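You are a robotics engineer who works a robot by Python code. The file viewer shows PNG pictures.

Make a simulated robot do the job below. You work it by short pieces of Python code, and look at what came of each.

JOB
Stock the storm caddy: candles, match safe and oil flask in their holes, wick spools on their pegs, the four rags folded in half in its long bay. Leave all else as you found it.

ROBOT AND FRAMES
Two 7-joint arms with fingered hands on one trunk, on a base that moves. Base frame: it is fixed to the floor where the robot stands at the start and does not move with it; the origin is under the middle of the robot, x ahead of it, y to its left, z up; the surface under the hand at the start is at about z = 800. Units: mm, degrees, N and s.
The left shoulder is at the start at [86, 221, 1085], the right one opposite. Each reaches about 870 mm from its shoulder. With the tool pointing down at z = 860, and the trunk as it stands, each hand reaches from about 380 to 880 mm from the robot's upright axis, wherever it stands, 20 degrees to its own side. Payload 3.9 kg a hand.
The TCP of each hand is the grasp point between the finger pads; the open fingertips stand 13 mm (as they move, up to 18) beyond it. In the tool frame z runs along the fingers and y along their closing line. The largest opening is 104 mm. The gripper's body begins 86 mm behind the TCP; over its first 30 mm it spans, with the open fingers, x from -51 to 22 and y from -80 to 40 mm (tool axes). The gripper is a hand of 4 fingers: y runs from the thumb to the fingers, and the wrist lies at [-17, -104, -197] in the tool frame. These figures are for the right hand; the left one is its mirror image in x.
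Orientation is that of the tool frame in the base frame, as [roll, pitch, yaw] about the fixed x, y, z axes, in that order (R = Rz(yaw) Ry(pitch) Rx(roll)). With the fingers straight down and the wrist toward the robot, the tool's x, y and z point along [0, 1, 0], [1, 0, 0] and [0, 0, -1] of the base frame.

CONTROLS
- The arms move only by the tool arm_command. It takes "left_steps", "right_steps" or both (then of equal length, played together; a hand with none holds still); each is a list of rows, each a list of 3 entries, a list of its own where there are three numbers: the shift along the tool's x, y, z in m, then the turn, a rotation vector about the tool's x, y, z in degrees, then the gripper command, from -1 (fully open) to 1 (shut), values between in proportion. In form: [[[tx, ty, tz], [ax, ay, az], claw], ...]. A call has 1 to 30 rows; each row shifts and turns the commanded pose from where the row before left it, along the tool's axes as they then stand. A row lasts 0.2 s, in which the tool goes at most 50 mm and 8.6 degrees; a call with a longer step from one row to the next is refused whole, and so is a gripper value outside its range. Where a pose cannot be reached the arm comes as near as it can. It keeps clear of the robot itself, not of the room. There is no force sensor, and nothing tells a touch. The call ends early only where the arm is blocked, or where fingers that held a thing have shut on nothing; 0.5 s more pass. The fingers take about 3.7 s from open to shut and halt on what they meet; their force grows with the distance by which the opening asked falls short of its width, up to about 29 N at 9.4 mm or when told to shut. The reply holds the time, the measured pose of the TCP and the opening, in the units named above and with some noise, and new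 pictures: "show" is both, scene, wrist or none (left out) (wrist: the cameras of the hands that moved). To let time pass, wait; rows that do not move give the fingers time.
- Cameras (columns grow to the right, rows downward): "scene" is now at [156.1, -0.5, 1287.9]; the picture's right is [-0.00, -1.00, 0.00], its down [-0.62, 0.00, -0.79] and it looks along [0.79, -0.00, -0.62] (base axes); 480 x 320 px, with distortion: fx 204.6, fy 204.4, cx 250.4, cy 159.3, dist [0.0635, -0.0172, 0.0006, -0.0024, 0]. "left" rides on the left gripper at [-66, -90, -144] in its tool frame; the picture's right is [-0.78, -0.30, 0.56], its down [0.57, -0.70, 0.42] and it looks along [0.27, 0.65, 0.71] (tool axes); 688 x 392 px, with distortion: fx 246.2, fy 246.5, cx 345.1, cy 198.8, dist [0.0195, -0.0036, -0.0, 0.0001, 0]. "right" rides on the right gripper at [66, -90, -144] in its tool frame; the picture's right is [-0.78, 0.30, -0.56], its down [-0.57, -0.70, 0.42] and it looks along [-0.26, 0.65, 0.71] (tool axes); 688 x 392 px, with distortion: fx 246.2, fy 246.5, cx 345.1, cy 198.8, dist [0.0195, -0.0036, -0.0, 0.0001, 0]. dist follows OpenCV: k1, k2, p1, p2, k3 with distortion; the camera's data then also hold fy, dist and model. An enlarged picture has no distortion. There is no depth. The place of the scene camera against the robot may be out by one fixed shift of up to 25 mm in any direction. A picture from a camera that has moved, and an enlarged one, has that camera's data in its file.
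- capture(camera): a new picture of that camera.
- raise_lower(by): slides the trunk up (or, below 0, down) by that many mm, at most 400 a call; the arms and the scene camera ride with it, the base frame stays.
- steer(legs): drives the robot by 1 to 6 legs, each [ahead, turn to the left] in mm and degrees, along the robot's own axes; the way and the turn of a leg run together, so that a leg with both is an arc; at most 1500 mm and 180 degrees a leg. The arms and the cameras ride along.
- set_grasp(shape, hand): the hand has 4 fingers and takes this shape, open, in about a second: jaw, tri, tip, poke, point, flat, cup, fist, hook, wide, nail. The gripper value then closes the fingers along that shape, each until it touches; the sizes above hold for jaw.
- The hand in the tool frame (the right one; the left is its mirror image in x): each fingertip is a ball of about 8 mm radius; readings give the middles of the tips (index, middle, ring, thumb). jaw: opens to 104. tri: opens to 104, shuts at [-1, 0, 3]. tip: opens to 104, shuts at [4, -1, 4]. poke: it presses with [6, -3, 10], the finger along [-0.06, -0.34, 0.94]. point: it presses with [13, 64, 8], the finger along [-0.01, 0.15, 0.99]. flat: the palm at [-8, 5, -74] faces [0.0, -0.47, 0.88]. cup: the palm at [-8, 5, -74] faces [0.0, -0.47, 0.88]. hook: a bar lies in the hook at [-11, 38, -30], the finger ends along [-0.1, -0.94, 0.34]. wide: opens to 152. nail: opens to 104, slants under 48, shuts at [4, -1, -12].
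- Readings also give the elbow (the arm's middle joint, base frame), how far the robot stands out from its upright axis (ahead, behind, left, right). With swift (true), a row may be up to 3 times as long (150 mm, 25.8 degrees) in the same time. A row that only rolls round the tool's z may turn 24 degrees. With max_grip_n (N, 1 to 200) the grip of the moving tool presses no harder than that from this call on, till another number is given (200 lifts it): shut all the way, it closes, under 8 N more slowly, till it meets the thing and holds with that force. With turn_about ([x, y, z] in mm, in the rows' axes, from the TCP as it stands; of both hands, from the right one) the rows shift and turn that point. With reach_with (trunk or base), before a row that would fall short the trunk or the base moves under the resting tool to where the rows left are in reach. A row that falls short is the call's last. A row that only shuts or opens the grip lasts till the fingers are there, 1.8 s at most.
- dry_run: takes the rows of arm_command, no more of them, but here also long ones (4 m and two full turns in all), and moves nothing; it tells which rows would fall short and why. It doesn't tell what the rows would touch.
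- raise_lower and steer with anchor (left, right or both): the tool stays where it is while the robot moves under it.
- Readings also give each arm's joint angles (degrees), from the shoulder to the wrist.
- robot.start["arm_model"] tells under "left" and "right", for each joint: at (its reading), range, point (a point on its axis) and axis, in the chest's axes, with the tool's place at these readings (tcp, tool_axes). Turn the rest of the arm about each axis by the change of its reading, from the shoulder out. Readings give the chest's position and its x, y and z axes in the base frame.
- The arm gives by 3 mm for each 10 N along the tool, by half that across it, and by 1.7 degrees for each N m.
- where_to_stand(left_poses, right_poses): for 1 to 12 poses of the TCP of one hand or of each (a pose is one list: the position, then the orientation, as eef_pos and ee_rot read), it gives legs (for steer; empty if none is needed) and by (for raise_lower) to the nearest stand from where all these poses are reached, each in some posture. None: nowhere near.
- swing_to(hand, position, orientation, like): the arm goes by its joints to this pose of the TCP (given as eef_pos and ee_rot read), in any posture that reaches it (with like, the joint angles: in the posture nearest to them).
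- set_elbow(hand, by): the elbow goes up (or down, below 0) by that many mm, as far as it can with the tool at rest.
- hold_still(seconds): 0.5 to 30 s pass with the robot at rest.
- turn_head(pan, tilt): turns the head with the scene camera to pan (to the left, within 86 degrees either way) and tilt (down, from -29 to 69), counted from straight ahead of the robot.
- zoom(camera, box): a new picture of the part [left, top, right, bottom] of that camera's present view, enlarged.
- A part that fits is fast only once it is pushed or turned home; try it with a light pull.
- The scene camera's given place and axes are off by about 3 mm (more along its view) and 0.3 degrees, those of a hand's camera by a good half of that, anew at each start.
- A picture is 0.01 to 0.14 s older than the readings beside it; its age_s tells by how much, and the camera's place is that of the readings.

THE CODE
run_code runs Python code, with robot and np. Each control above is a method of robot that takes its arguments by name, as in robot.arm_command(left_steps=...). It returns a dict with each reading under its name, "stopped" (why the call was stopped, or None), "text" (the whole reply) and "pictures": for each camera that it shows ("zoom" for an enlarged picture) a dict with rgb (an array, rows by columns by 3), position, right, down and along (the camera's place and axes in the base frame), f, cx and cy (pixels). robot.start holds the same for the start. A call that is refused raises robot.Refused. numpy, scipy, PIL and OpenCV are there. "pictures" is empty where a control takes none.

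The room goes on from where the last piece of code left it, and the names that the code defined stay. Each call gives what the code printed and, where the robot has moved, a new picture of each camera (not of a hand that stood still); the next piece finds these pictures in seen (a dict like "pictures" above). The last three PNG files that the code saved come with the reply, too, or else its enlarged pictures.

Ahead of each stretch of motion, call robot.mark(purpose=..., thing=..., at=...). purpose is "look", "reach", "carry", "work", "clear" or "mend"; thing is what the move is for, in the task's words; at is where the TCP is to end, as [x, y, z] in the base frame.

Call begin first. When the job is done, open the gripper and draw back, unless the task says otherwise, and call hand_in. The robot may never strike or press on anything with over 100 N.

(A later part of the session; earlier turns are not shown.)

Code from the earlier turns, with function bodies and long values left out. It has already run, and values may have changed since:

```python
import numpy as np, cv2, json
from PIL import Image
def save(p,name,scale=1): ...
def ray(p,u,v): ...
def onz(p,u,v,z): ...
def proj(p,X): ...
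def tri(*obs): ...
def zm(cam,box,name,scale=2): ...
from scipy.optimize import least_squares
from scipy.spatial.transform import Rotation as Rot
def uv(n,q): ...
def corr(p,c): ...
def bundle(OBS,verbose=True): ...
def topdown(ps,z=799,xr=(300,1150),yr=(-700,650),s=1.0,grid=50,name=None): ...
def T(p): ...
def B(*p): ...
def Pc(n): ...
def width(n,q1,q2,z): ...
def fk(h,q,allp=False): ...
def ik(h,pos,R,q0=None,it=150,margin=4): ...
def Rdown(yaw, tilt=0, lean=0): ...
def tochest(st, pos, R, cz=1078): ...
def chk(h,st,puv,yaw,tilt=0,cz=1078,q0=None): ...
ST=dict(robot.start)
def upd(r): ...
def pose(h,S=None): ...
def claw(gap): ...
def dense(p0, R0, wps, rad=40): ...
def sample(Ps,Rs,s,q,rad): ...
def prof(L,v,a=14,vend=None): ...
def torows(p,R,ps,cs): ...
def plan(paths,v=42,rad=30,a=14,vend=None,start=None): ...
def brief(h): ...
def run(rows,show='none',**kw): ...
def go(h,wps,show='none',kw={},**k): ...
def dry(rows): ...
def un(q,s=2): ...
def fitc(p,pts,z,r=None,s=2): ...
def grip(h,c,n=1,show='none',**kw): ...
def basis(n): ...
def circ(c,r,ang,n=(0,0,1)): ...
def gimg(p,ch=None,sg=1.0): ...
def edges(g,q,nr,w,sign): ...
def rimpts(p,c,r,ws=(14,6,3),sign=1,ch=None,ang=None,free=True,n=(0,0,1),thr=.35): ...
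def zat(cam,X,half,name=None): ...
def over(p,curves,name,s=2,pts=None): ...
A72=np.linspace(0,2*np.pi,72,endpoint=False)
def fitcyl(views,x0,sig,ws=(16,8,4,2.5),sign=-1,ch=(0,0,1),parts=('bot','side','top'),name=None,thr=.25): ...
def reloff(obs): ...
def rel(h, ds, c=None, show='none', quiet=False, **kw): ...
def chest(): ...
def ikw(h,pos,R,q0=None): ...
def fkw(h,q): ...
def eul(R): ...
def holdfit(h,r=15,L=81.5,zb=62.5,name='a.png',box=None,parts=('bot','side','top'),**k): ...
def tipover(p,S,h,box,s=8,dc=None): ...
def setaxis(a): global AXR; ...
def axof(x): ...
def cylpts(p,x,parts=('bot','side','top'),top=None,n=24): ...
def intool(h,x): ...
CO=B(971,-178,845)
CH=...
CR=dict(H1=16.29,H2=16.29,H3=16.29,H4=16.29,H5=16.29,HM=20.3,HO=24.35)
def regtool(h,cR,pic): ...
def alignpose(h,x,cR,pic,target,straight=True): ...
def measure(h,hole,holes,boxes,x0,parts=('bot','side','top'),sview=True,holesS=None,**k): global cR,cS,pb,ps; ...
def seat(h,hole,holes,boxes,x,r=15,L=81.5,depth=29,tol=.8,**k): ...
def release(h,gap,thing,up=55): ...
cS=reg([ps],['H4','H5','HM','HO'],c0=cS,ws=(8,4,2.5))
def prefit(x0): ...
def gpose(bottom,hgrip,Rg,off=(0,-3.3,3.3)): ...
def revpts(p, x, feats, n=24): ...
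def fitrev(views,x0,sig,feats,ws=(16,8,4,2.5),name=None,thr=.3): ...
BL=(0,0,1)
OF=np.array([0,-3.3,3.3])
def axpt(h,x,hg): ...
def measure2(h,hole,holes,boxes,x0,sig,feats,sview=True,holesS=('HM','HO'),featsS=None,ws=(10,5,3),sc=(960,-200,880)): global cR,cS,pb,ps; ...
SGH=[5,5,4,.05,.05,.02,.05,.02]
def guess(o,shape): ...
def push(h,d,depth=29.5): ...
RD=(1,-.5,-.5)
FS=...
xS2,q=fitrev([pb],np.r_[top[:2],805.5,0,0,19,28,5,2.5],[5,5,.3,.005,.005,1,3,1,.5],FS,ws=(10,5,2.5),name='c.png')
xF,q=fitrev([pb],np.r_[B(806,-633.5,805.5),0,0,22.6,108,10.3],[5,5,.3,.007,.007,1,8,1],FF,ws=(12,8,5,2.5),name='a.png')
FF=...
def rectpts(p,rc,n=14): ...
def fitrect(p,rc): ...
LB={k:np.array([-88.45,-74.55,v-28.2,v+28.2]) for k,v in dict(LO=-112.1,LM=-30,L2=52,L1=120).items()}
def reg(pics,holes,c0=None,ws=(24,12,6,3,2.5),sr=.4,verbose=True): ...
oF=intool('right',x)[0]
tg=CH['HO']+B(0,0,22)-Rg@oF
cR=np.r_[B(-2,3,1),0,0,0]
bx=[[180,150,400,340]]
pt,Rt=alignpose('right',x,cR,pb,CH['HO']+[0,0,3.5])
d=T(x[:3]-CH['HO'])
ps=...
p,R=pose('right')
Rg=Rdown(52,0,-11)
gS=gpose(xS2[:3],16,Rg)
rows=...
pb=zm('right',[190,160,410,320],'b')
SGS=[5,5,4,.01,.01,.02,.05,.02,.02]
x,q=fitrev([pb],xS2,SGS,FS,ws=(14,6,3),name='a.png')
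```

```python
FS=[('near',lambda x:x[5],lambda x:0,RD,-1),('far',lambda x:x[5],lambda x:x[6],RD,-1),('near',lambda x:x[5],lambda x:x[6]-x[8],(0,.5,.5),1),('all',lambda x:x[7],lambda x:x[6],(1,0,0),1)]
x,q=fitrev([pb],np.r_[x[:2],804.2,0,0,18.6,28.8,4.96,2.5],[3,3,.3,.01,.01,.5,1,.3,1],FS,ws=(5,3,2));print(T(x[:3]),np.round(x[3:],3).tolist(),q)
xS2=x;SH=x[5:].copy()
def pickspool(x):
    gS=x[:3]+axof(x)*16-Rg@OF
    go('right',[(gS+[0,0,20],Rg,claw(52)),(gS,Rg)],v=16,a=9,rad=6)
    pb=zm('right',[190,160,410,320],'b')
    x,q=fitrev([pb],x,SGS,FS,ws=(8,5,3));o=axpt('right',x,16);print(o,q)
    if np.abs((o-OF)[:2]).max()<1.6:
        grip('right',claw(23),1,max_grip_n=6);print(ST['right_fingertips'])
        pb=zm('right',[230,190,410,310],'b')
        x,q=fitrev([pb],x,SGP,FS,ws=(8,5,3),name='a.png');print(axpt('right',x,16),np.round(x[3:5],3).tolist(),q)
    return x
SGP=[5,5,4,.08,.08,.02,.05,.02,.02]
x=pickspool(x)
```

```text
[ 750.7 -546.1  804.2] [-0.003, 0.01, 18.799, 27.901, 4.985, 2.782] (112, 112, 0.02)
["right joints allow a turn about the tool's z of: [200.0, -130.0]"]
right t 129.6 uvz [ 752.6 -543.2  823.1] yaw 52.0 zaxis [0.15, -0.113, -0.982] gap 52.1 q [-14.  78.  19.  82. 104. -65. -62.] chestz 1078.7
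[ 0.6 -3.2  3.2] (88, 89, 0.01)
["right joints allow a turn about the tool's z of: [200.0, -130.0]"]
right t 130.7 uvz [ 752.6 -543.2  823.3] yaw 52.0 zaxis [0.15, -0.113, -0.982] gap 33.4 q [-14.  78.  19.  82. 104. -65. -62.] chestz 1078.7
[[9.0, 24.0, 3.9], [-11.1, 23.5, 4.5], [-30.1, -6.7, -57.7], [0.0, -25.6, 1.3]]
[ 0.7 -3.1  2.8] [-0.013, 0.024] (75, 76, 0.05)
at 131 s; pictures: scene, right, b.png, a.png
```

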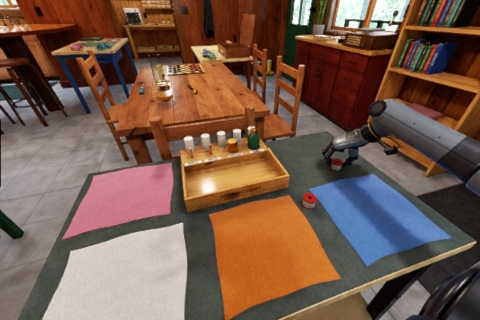

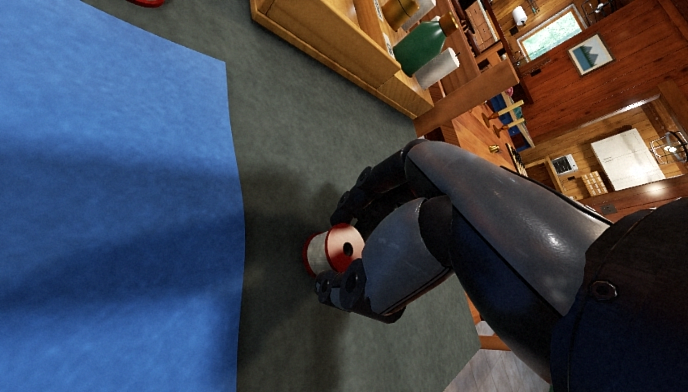

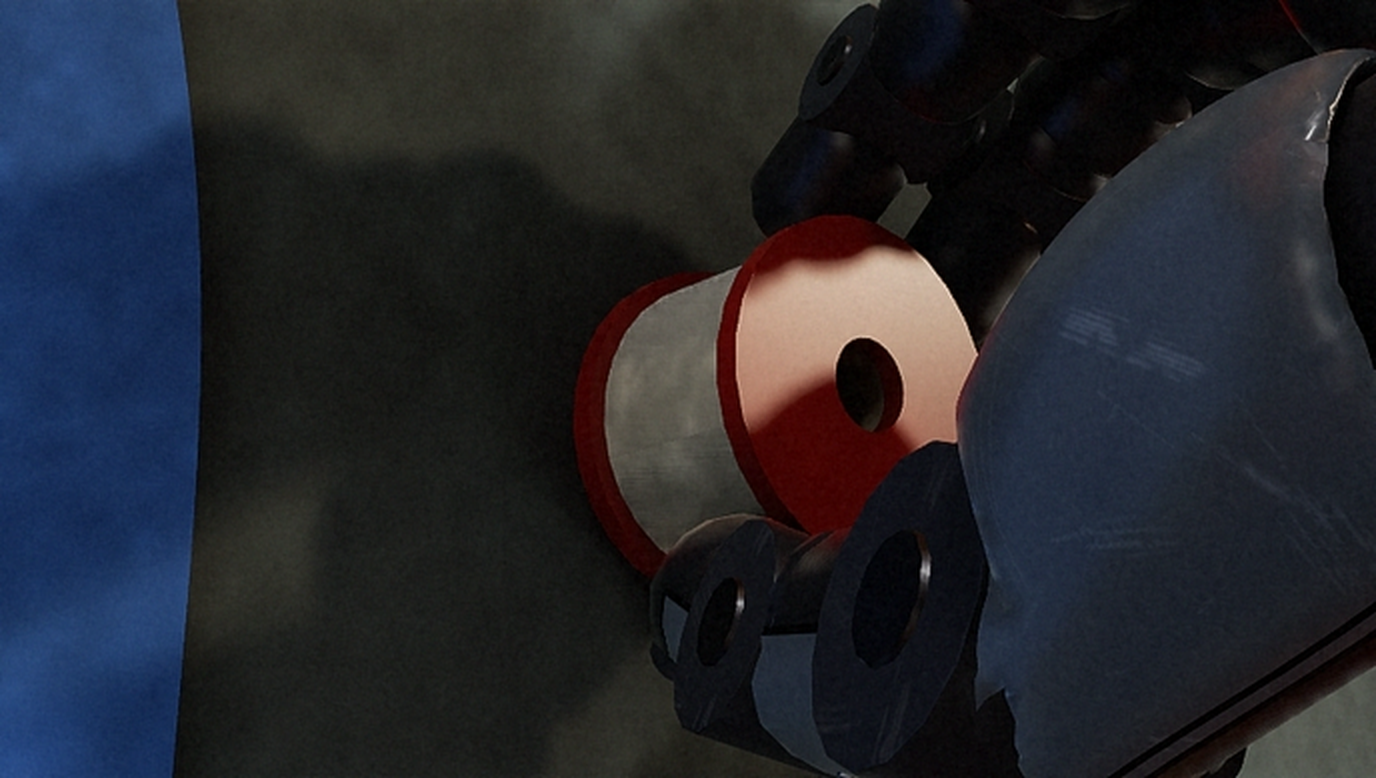

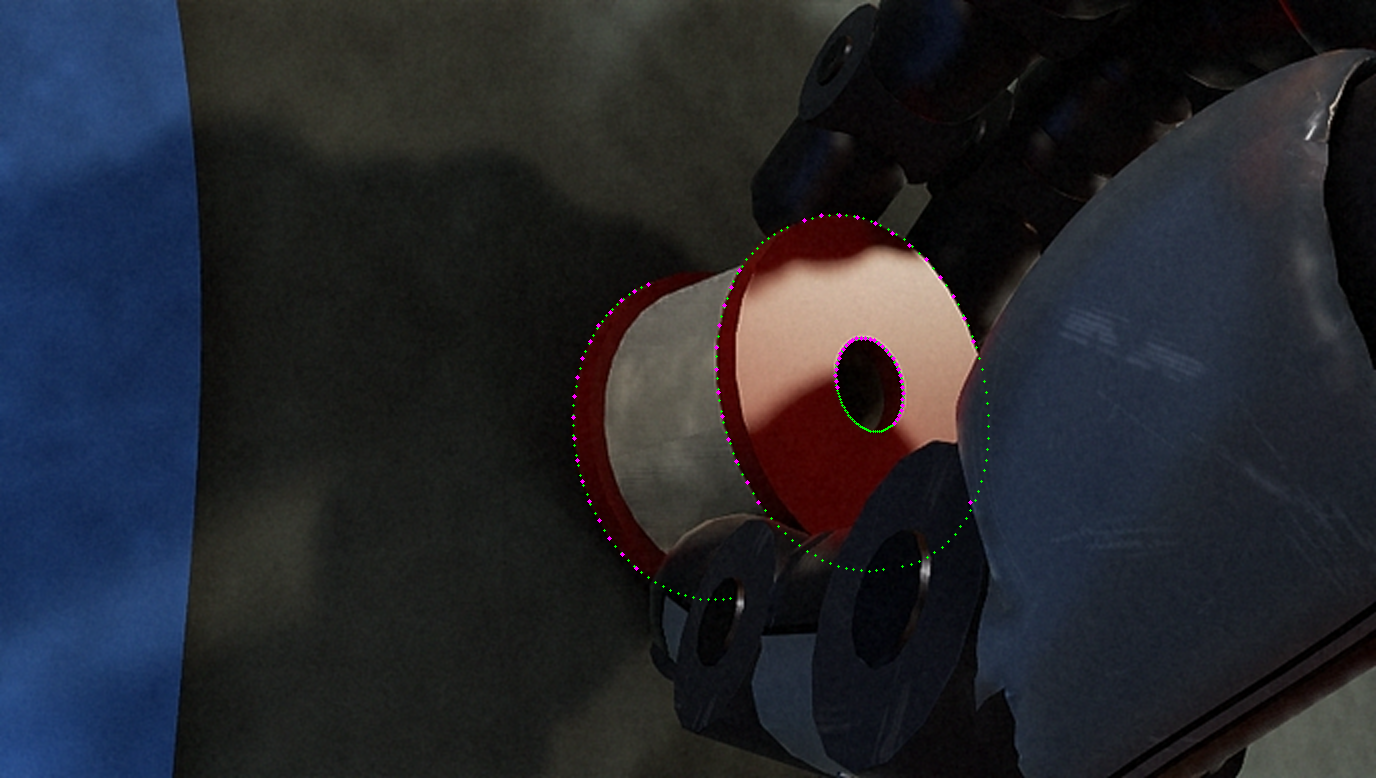

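```python
def topeg(k,x,via):
    global cR
    oS=intool('right',x)[0]
    robot.mark(purpose='carry',thing='wick spool',at=(CH[k]+[0,0,20]).round().tolist())
    p,R=pose('right');Rg=Rdown(76,0,-11)
    tg=CH[k]+B(1,-3,50)-Rg@oS
    rows=plan({'right':[(p+[0,0,60],R)]+via+[(tg+B(-25,-18,10),Rg),(tg,Rg)]},v=42,a=12,rad=25,vend=9)
    dry(rows);run(rows);print(ST['right_fingertips'])
    cR=np.r_[B(-2,3,1),0,0,0]
    return oS
oS=topeg('P1',x,[(B(810,-380,912),Rdown(62,0,-11)),(B(850,-200,925),Rdown(74,0,-11))])
pb=zm('right',[130,150,420,392],'c')
```

```text
18 rows: every row is in reach
right fingertips at the last pose, as now bent (base frame): [[897.0, 223.0, 908.0], [916.0, 223.0, 912.0], [924.0, 193.0, 976.0], [907.0, 174.0, 912.0]]
["right joints allow a turn about the tool's z of: [150.0, -20.0]"]
right t 134.8 uvz [925.  -57.9 913.2] yaw 75.5 zaxis [0.184, -0.053, -0.982] gap 32.9 q [ 66.  42. -37.  65.  79. -72. -40.] chestz 1078.0
[[8.8, 23.3, 4.3], [-11.8, 23.1, 2.4], [-29.5, -5.5, -64.1], [1.0, -25.1, 3.9]]
at 135 s; pictures: scene, right, c.png
```

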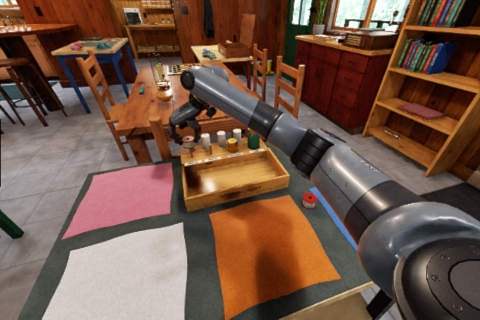

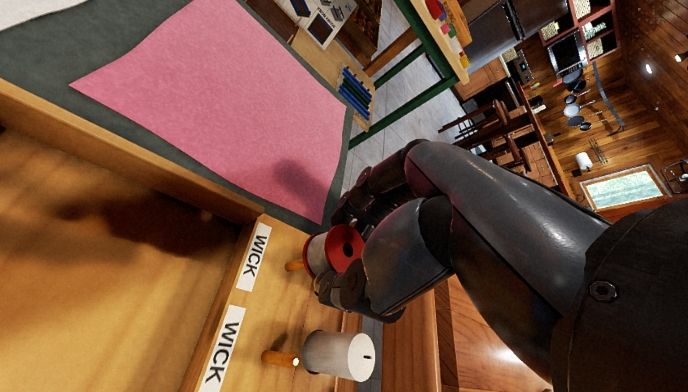

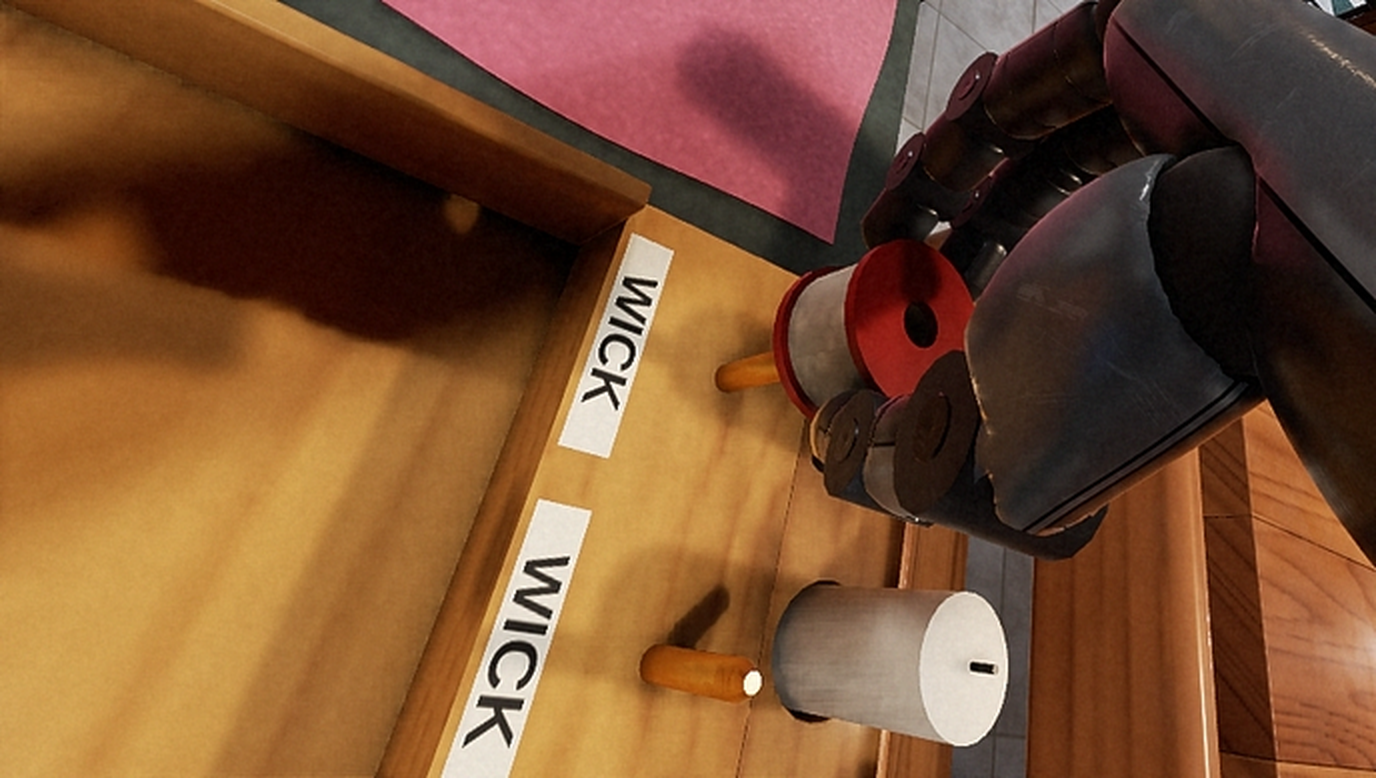

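```python
bx=[[190,200,400,392]]
def pegover():
    for nm,v,s in(('a.png',corr(pb,cR),2),('b.png',corr(ps,cS),3)):
        im=np.array(Image.open(nm))
        for k in('P1','P2'):
            W=np.vstack([circ(CH[k],4,A72[::3]),circ(CH[k]+[0,0,40],2.4,A72[::6])])
            for x_ in (proj(v,W)+.5)*s-.5: cv2.circle(im,(int(round(x_[0])),int(round(x_[1]))),1,(0,255,255),-1)
        Image.fromarray(im).save(nm)
x=measure2('right','P1',['L1','L2'],bx,guess(oS,SH),SGP,FS,holesS=['L1','L2','LM'],ws=(14,8,4,3),sc=(940,-130,880));pegover()
```

```text
reg [-8.7  1.8 14.1] [-0.0, -0.01, 0.1] 101 101 0.0
hand  [-6.5 -1.7 63.5] [ -1.    1.6 100. ] (69, 71, 0.02)
reg [-0.5 -5.9 -3.8] [0.21, -0.07, -0.04] 172 172 0.23
both  [-6.6 -1.6 63.4] [ -0.8   1.4 100. ] (80, 85, 0.03)
at 135 s; pictures: a.png, b.png
```

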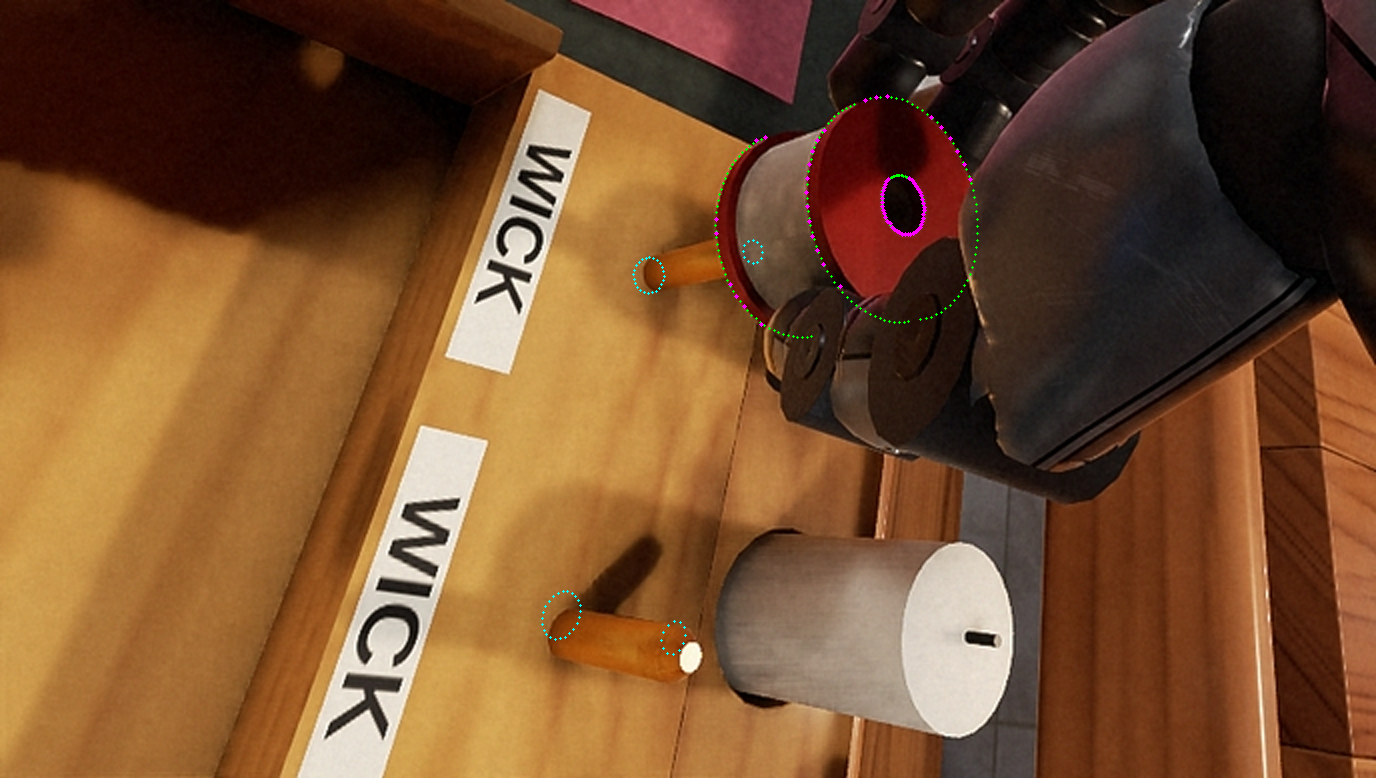

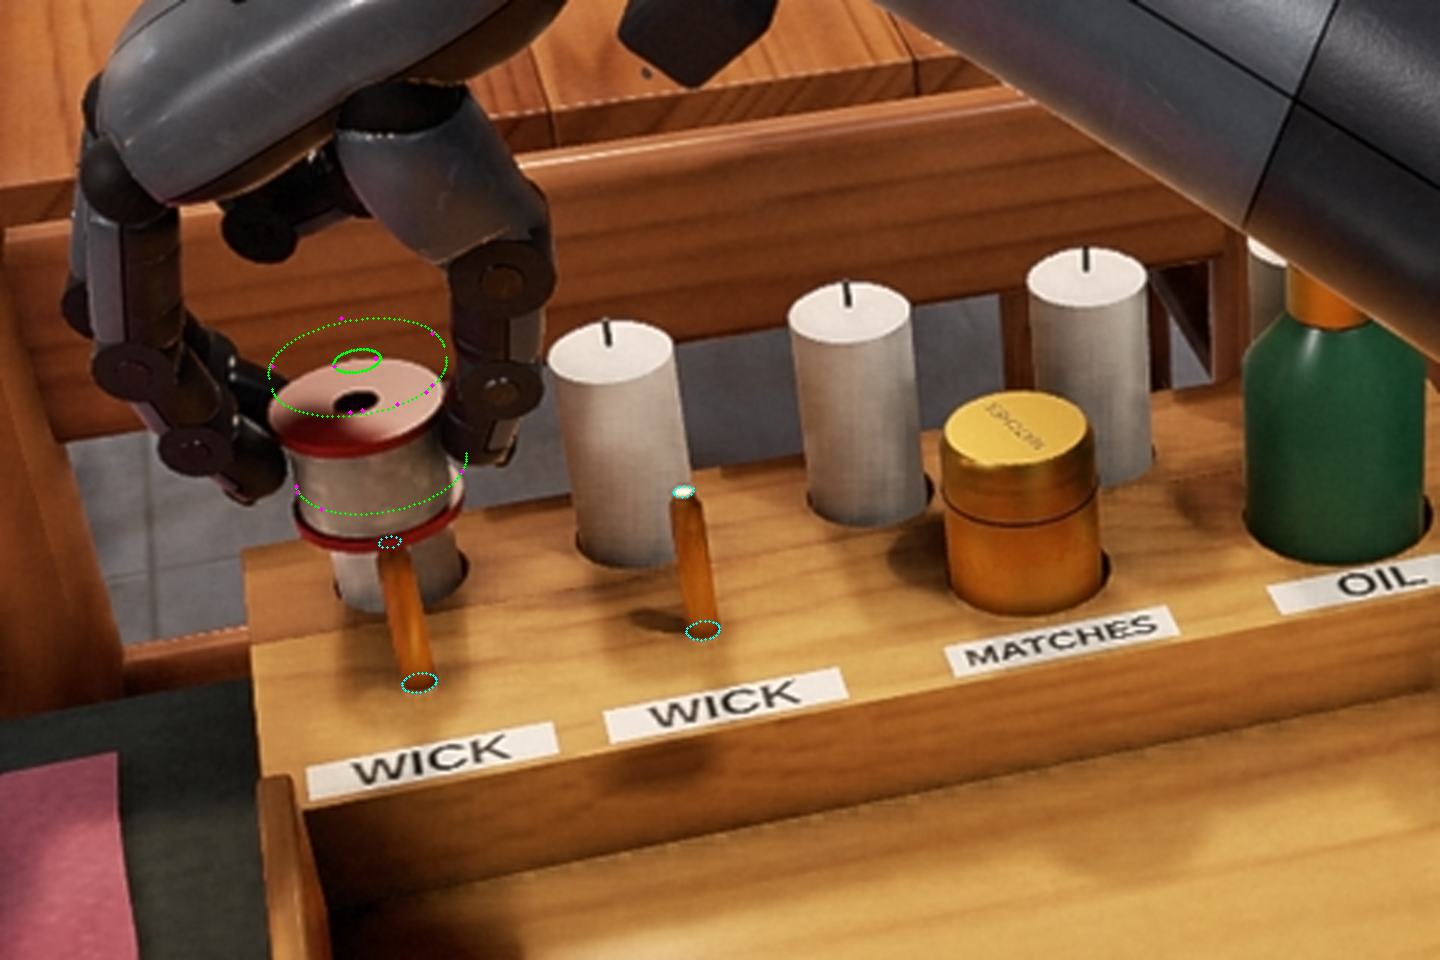

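```python
def regpts(p,pairs,s=2):
    W=np.array([w for w,_ in pairs]);Q=np.array([un(q,s) for _,q in pairs])
    return least_squares(lambda c:np.r_[(proj(corr(p,c),W)-Q).ravel()/.7,c[:3]/20,c[3:]/.4],np.zeros(6)).x
def lc(k,i,j): return CO+B(LB[k][i],LB[k][2+j],0)
cR=regpts(pb,[(lc('L1',0,1),(540,89)),(lc('L1',1,1),(591,111)),(lc('L1',1,0),(509,374)),(lc('L1',0,0),(446,356)),(lc('L2',0,1),(422,426)),(lc('L2',1,1),(488,440)),(CH['P2']+[0,0,40],(690,657))]);print(T(cR[:3]),cR[3:])
def measure2(h,hole,holes,boxes,x0,sig,feats,sview=True,holesS=('HM','HO'),featsS=None,ws=(10,5,3),sc=(960,-200,880),wr=(16,8,4,2.5)):
    global cS,cR,pb,ps
    pics=[robot.zoom(camera=h,box=b)['pictures']['zoom'] for b in boxes];pb=pics[0]
    cR=reg(pics,holes,c0=cR,ws=wr);vs=[corr(pb,cR)]
    x0=x0(cR) if callable(x0) else x0
    x,q=fitrev(vs,x0,sig,feats,ws=ws,name='a.png');print('hand ',T(x[:3]-CH[hole]),T(axof(x))*100,q)
    if sview:
        ps=zat('scene',B(*sc),48);cS=reg([ps],list(holesS),c0=cS,ws=(4,2.5));vs.append(corr(ps,cS))
        x,q=fitrev(vs,x,sig,[feats,featsS or feats],ws=(6,4,2),name='a.png,b.png');print('both ',T(x[:3]-CH[hole]),T(axof(x))*100,q)
    return x
x=measure2('right','P1',['L1','L2'],bx,guess(oS,SH),SGP,FS,holesS=['L1','L2','LM'],ws=(14,8,4,3),sc=(940,-130,880),wr=(3,2.5));pegover()
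```

```text
[-5.7  3.8  1.8] [ 0.2 -0.4 -0. ]
reg [-5.3  3.8  3.8] [-0.07, -0.14, 0.08] 57 100 0.21
hand  [-2.8 -0.  53.3] [ -1.2   2.  100. ] (70, 72, 0.02)
reg [-0.  -5.6 -3.5] [0.19, -0.03, -0.06] 172 172 0.22
both  [-2.9  0.  53.3] [ -1.1   1.8 100. ] (82, 86, 0.11)
at 135 s; pictures: a.png, b.png
```

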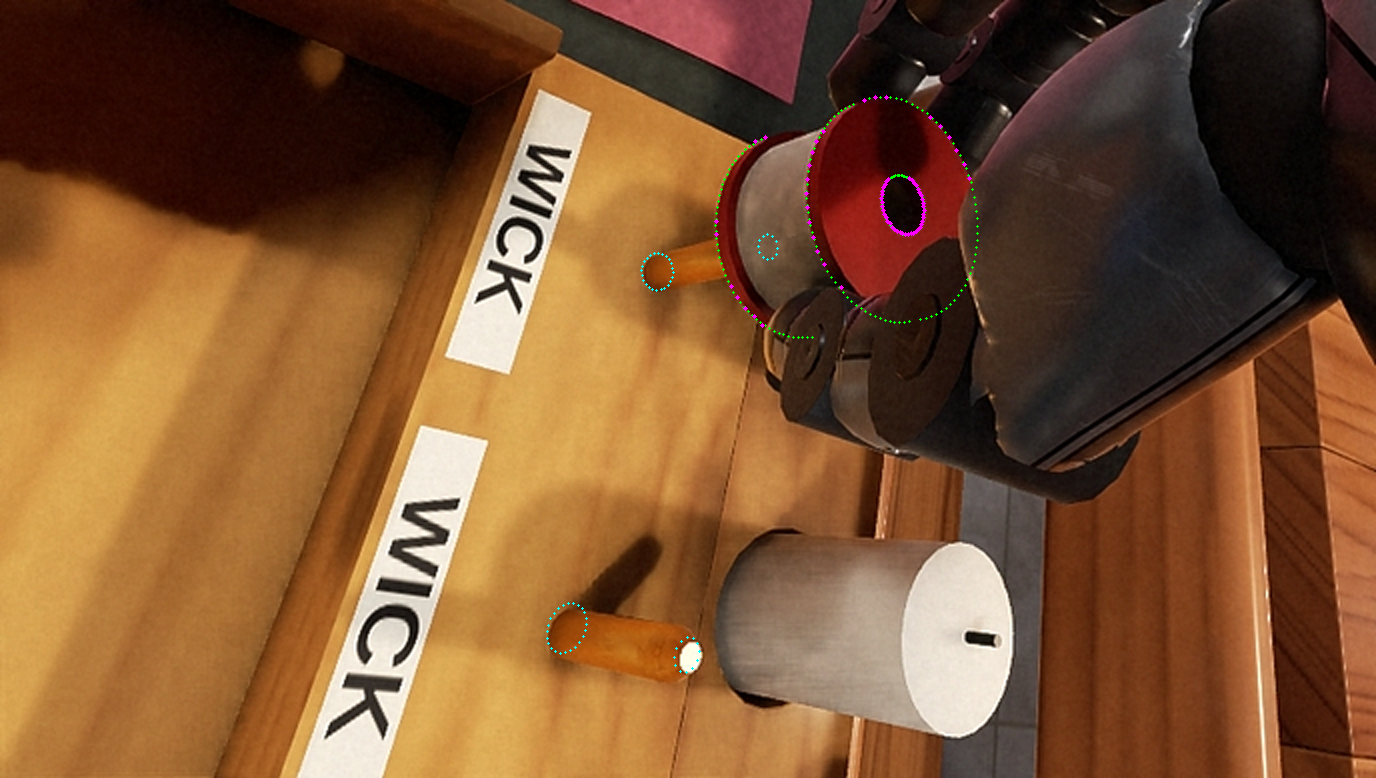

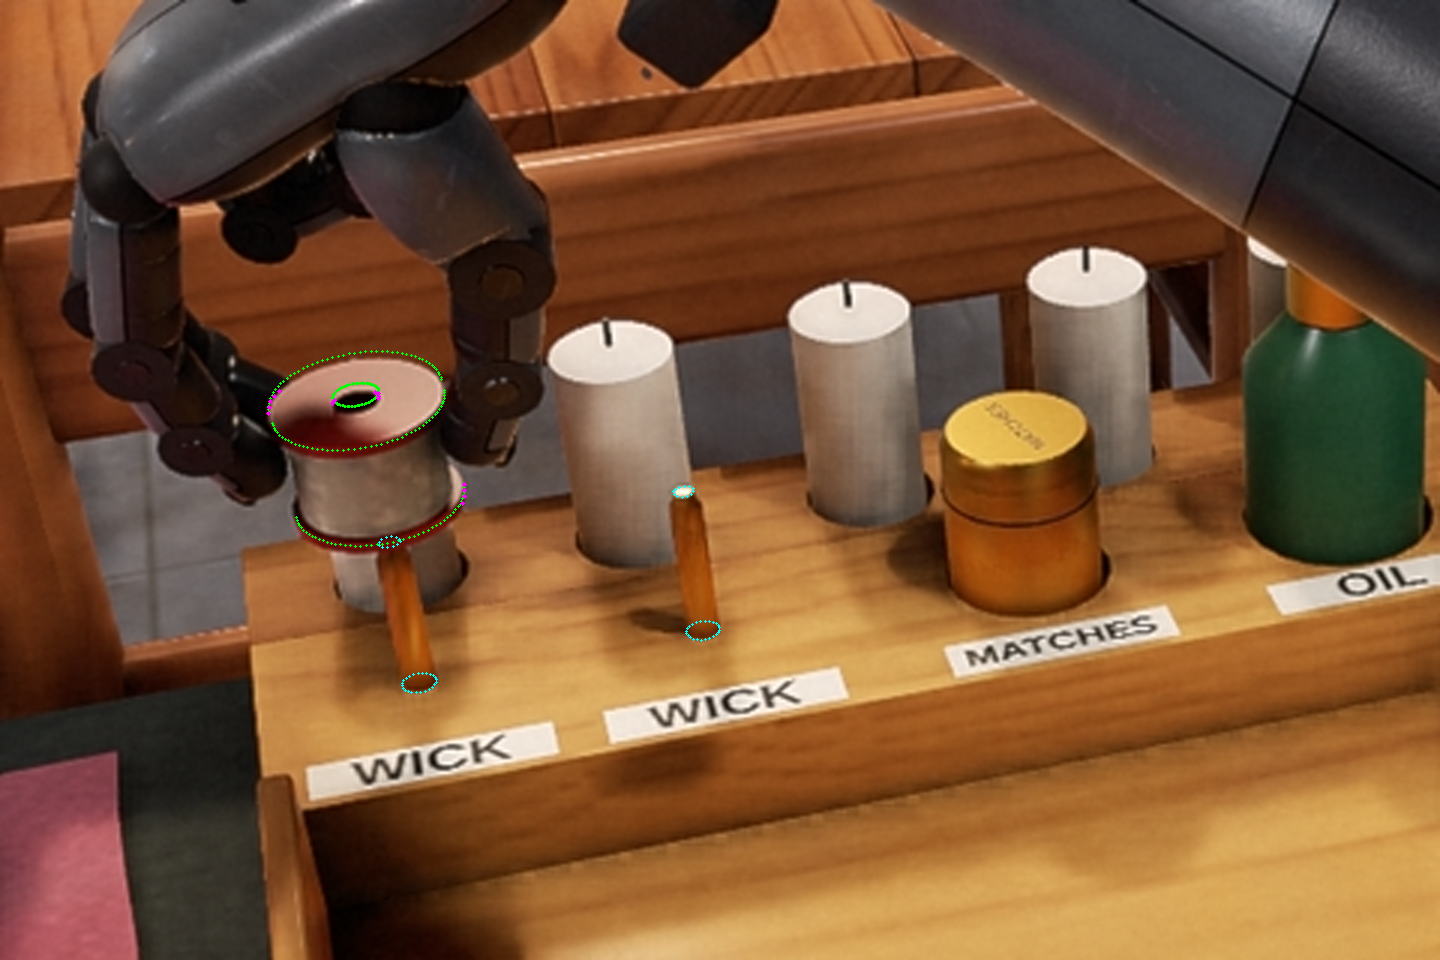

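```python
LB={k:np.array([-88.2,-75.2,v-28.0,v+28.0]) for k,v in dict(LO=-112.1,LM=-30.1,L2=52,L1=120).items()}
cR=regpts(pb,[(lc('L1',0,1),(540,89)),(lc('L1',1,1),(591,111)),(lc('L1',1,0),(509,374)),(lc('L1',0,0),(446,356)),(lc('L2',0,1),(422,426)),(lc('L2',1,1),(488,440)),(CH['P2']+[0,0,40],(690,657))]);print(T(cR[:3]),cR[3:])
x=measure2('right','P1',['L1','L2'],bx,guess(oS,SH),SGP,FS,holesS=['L1','L2','LM'],ws=(14,8,4,3),sc=(940,-130,880),wr=(3,2.5));pegover()
```

```text
[-4.6  3.8  1.9] [ 0.1 -0.1  0. ]
reg [-3.2  3.2  1.9] [0.12, 0.24, 0.19] 107 107 0.02
hand  [-1.7  0.3 51.1] [ -0.6   1.3 100. ] (69, 72, 0.02)
reg [ 7.2 -4.7  4.5] [-0.09, 0.77, -0.12] 171 172 0.22
both  [-1.1  0.7 50.4] [ -0.7   1.2 100. ] (147, 155, 0.24)
at 135 s; pictures: a.png, b.png
```

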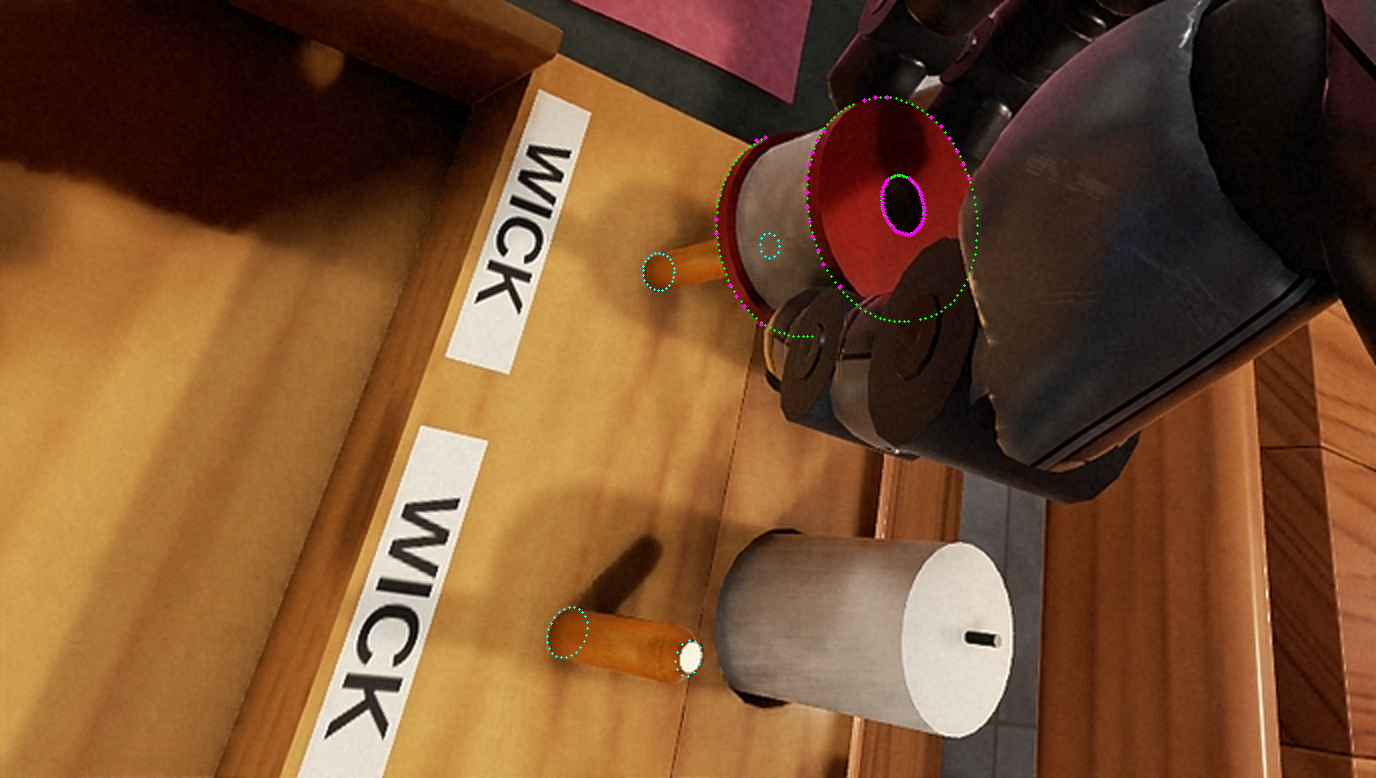

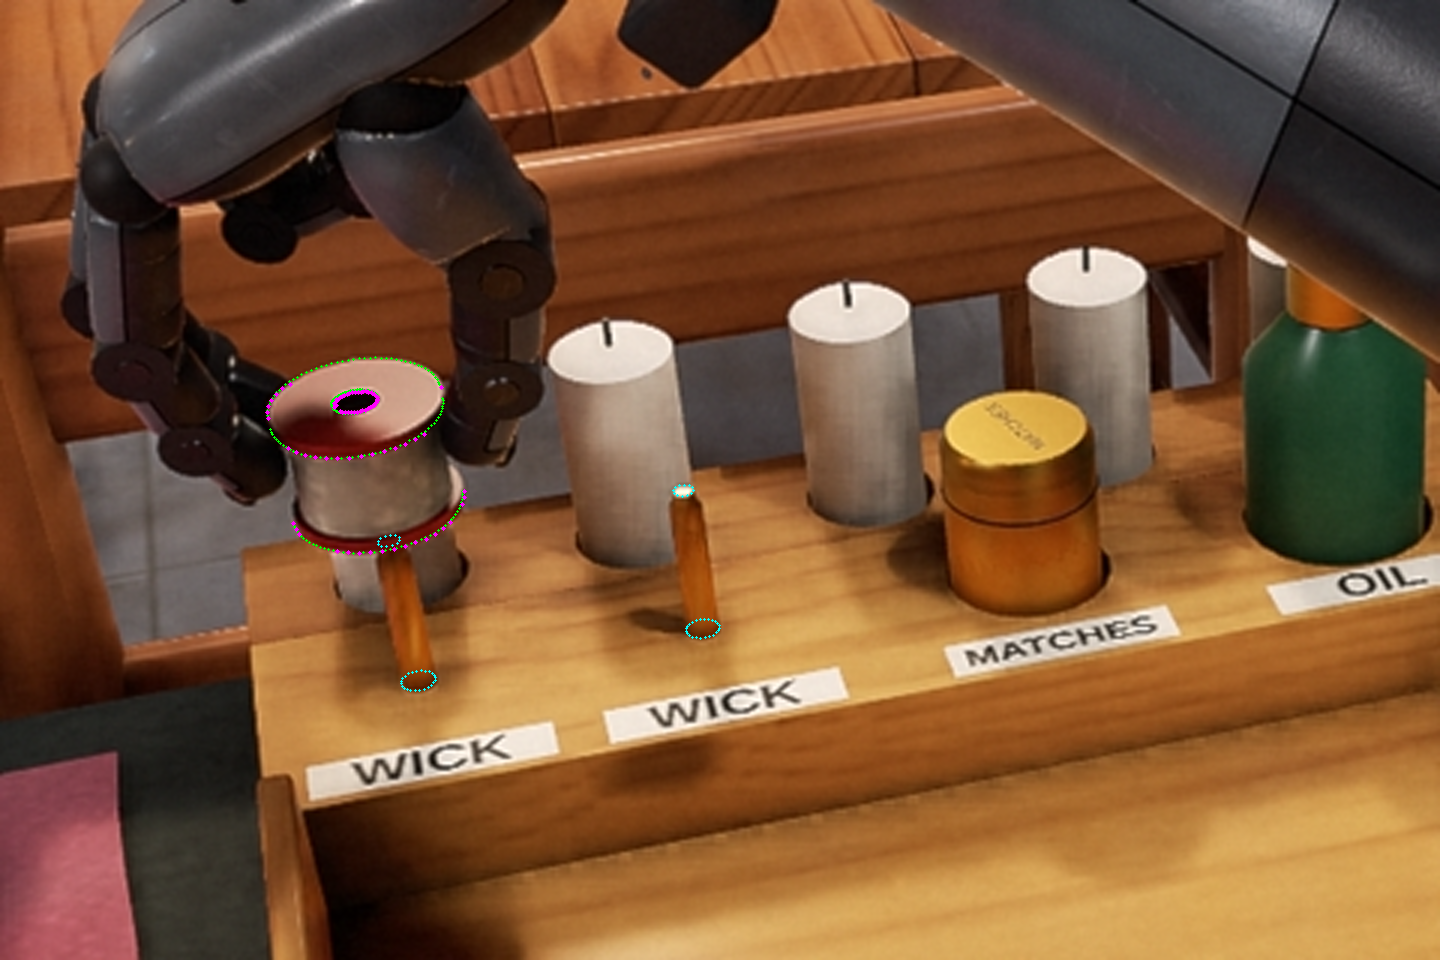

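```python
def onpeg(k,x):
    d=T(x[:3]-CH[k]);a=T(axof(x));d[:2]+=a[:2]*8;o0=axpt('right',x_told(x),16)
    rel('right',[(-d[0],-d[1],-3),(0,0,-4),(0,0,-4),(0,0,-4),(0,0,-4)])
    p,R=pose('right');pb2=zm('right',[230,190,410,310],'b')
    x2,q=fitrev([pb2],np.r_[p+R@o0-[0,0,16],0,0,SH],SGP,FS,ws=(10,5,3));o1=axpt('right',x2,16);print('in hand',o0,o1,q,np.round(x2[3:5],3).tolist())
    if np.abs(o1-o0).max()<2.5:
        rest=d[2]-19-.5;rel('right',[(0,0,-(rest-3)/4)]*4+[(0,0,-3)]);print(ST['right_fingertips'])
        p,R=pose('right');pb2=zm('right',[190,170,410,330],'a')
        x2,q=fitrev([pb2],np.r_[p+R@o0-[0,0,16],0,0,SH],SGP,FS,ws=(10,5,3));print('in hand',axpt('right',x2,16),q)
    zat('scene',B(940,-130,880),48,'s')
def x_told(x):
    Rc=Rot.from_rotvec(np.radians(cR[3:])).as_matrix();o=np.array(pb['position']);y=x.copy();y[:3]=o+Rc.T@(x[:3]-o-cR[:3]);return y
x[:3]=CH['P1']+B(-1.3,.6,50.6)
onpeg('P1',x)
```

```text
["right joints allow a turn about the tool's z of: [150.0, -20.0]"]
right t 136.1 uvz [926.7 -58.7 893.9] yaw 75.5 zaxis [0.184, -0.053, -0.982] gap 32.9 q [ 64.  42. -37.  64.  79. -70. -41.] chestz 1078.0
in hand [ 0.3 -3.3  3.4] [ 0.5 -3.4  2.6] (69, 70, 0.05) [-0.024, 0.017]
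["right joints allow a turn about the tool's z of: [150.0, -20.0]"]
right t 137.3 uvz [926.7 -59.3 862.9] yaw 75.6 zaxis [0.185, -0.053, -0.981] gap 32.9 q [ 62.  42. -39.  64.  79. -67. -42.] chestz 1077.3
[[8.8, 23.3, 4.3], [-11.8, 23.1, 2.4], [-29.5, -5.5, -64.1], [1.0, -25.1, 3.9]]
in hand [ 0.6 -3.3  3. ] (42, 49, 0.23)
at 137 s; pictures: scene, right, b.png, a.png, s.png
```

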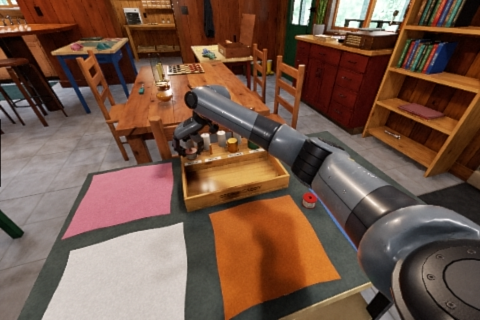

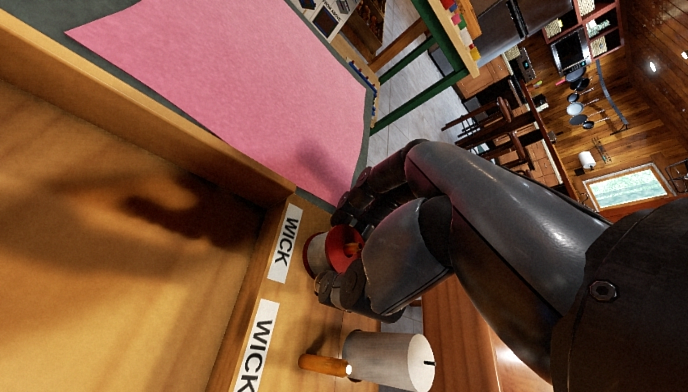

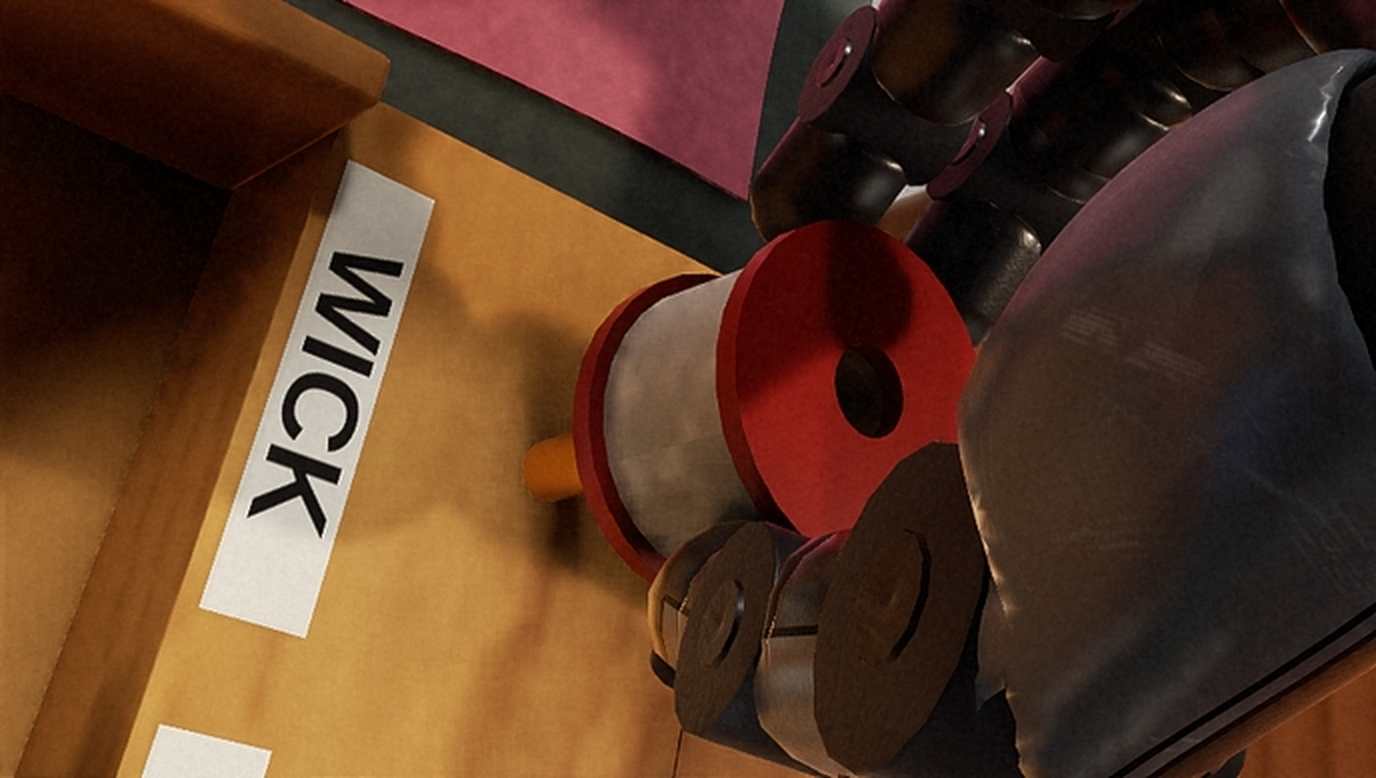

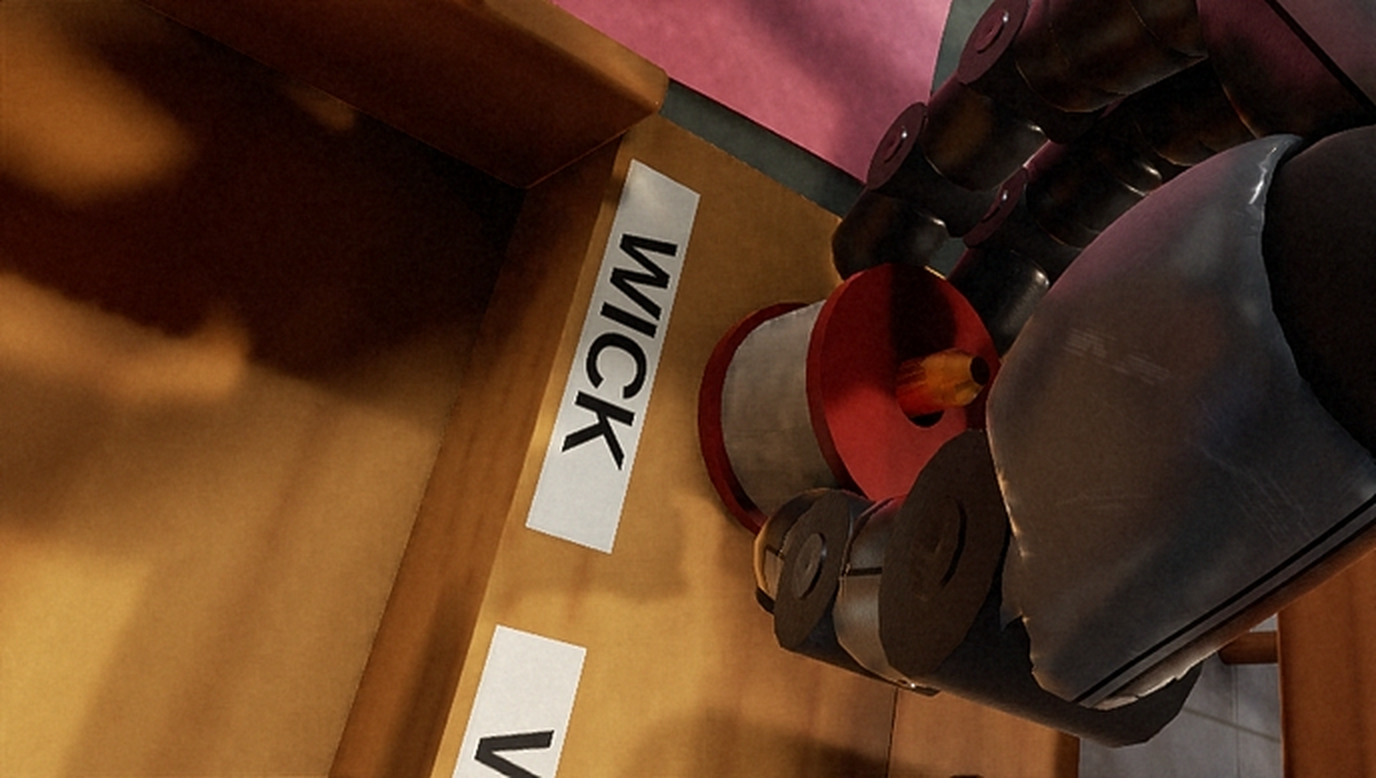

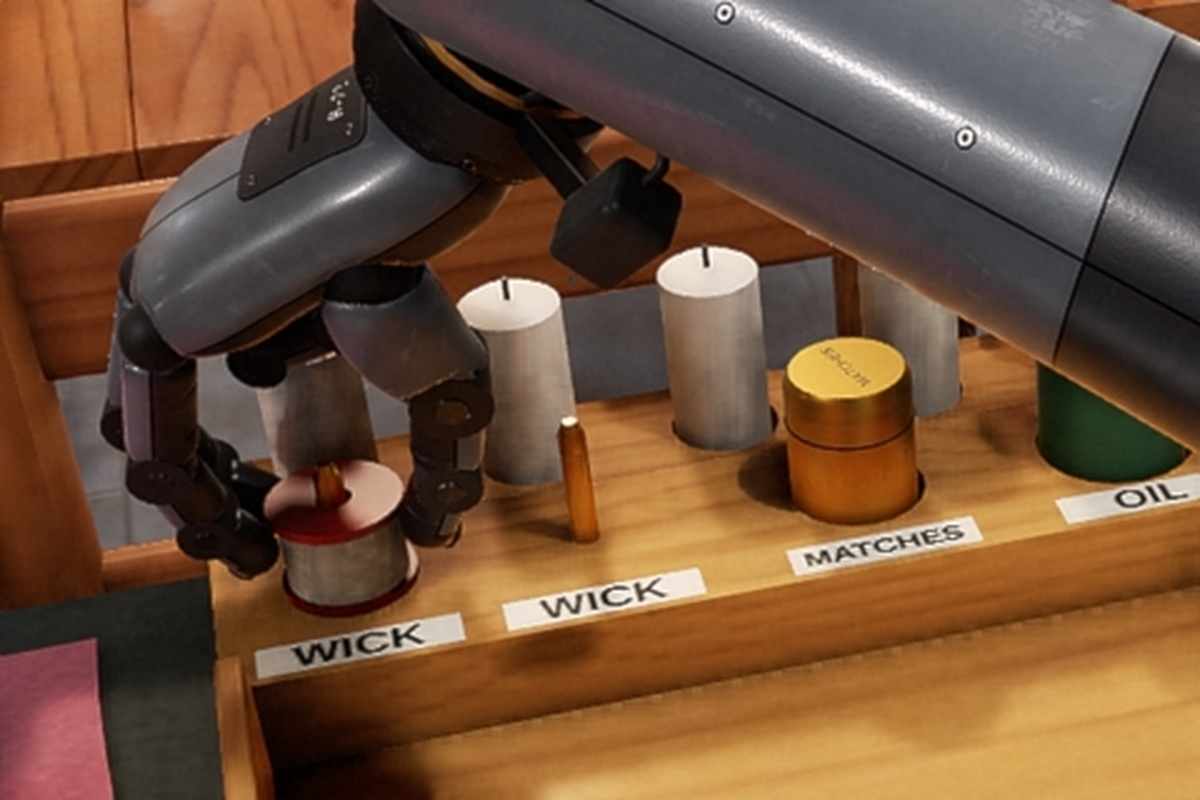

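```python
release('right',45,'wick spool')
p,R=pose('right');Rg=Rdown(35,0,-10)
gS=gpose(B(632,-362,804),20,Rg)
robot.mark(purpose='reach',thing='wick spool',at=gS.round().tolist())
rows=plan({'right':[(p+B(-4,0,62),R),(B(820,-130,935),Rdown(65,0,-10),claw(54)),(gS+B(15,15,80),Rg),(gS+[0,0,40],Rg)]},v=44,rad=25)
dry(rows);run(rows)
pb=zm('right',[190,160,410,320],'b')
x,q=fitrev([pb],np.r_[B(632,-362,804),0,0,SH],SGS,FS,ws=(24,14,6,3),name='a.png');print(T(x[:3]),np.round(x[3:],3).tolist(),q)
```

```text
["right joints allow a turn about the tool's z of: [150.0, -20.0]"]
right t 138.6 uvz [926.7 -59.1 863.4] yaw 75.6 zaxis [0.185, -0.053, -0.981] gap 44.2 q [ 62.  42. -39.  64.  79. -67. -42.] chestz 1077.3
15 rows: every row is in reach
right fingertips at the last pose, as now bent (base frame): [[722.0, -142.0, 861.0], [737.0, -155.0, 864.0], [721.0, -189.0, 927.0], [690.0, -195.0, 863.0]]
["right joints allow a turn about the tool's z of: [10.0, -200.0]"]
right t 142.0 uvz [ 634.8 -360.2  866.2] yaw 35.1 zaxis [0.101, -0.135, -0.986] gap 53.0 q [-38.  58.  37. 140.  67. -68.  -5.] chestz 1077.5
[ 630.7 -362.   803. ] [-0.003, 0.013, 18.798, 27.899, 4.992, 2.783] (115, 115, 0.01)
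at 142 s; pictures: scene, right, b.png, a.png
```

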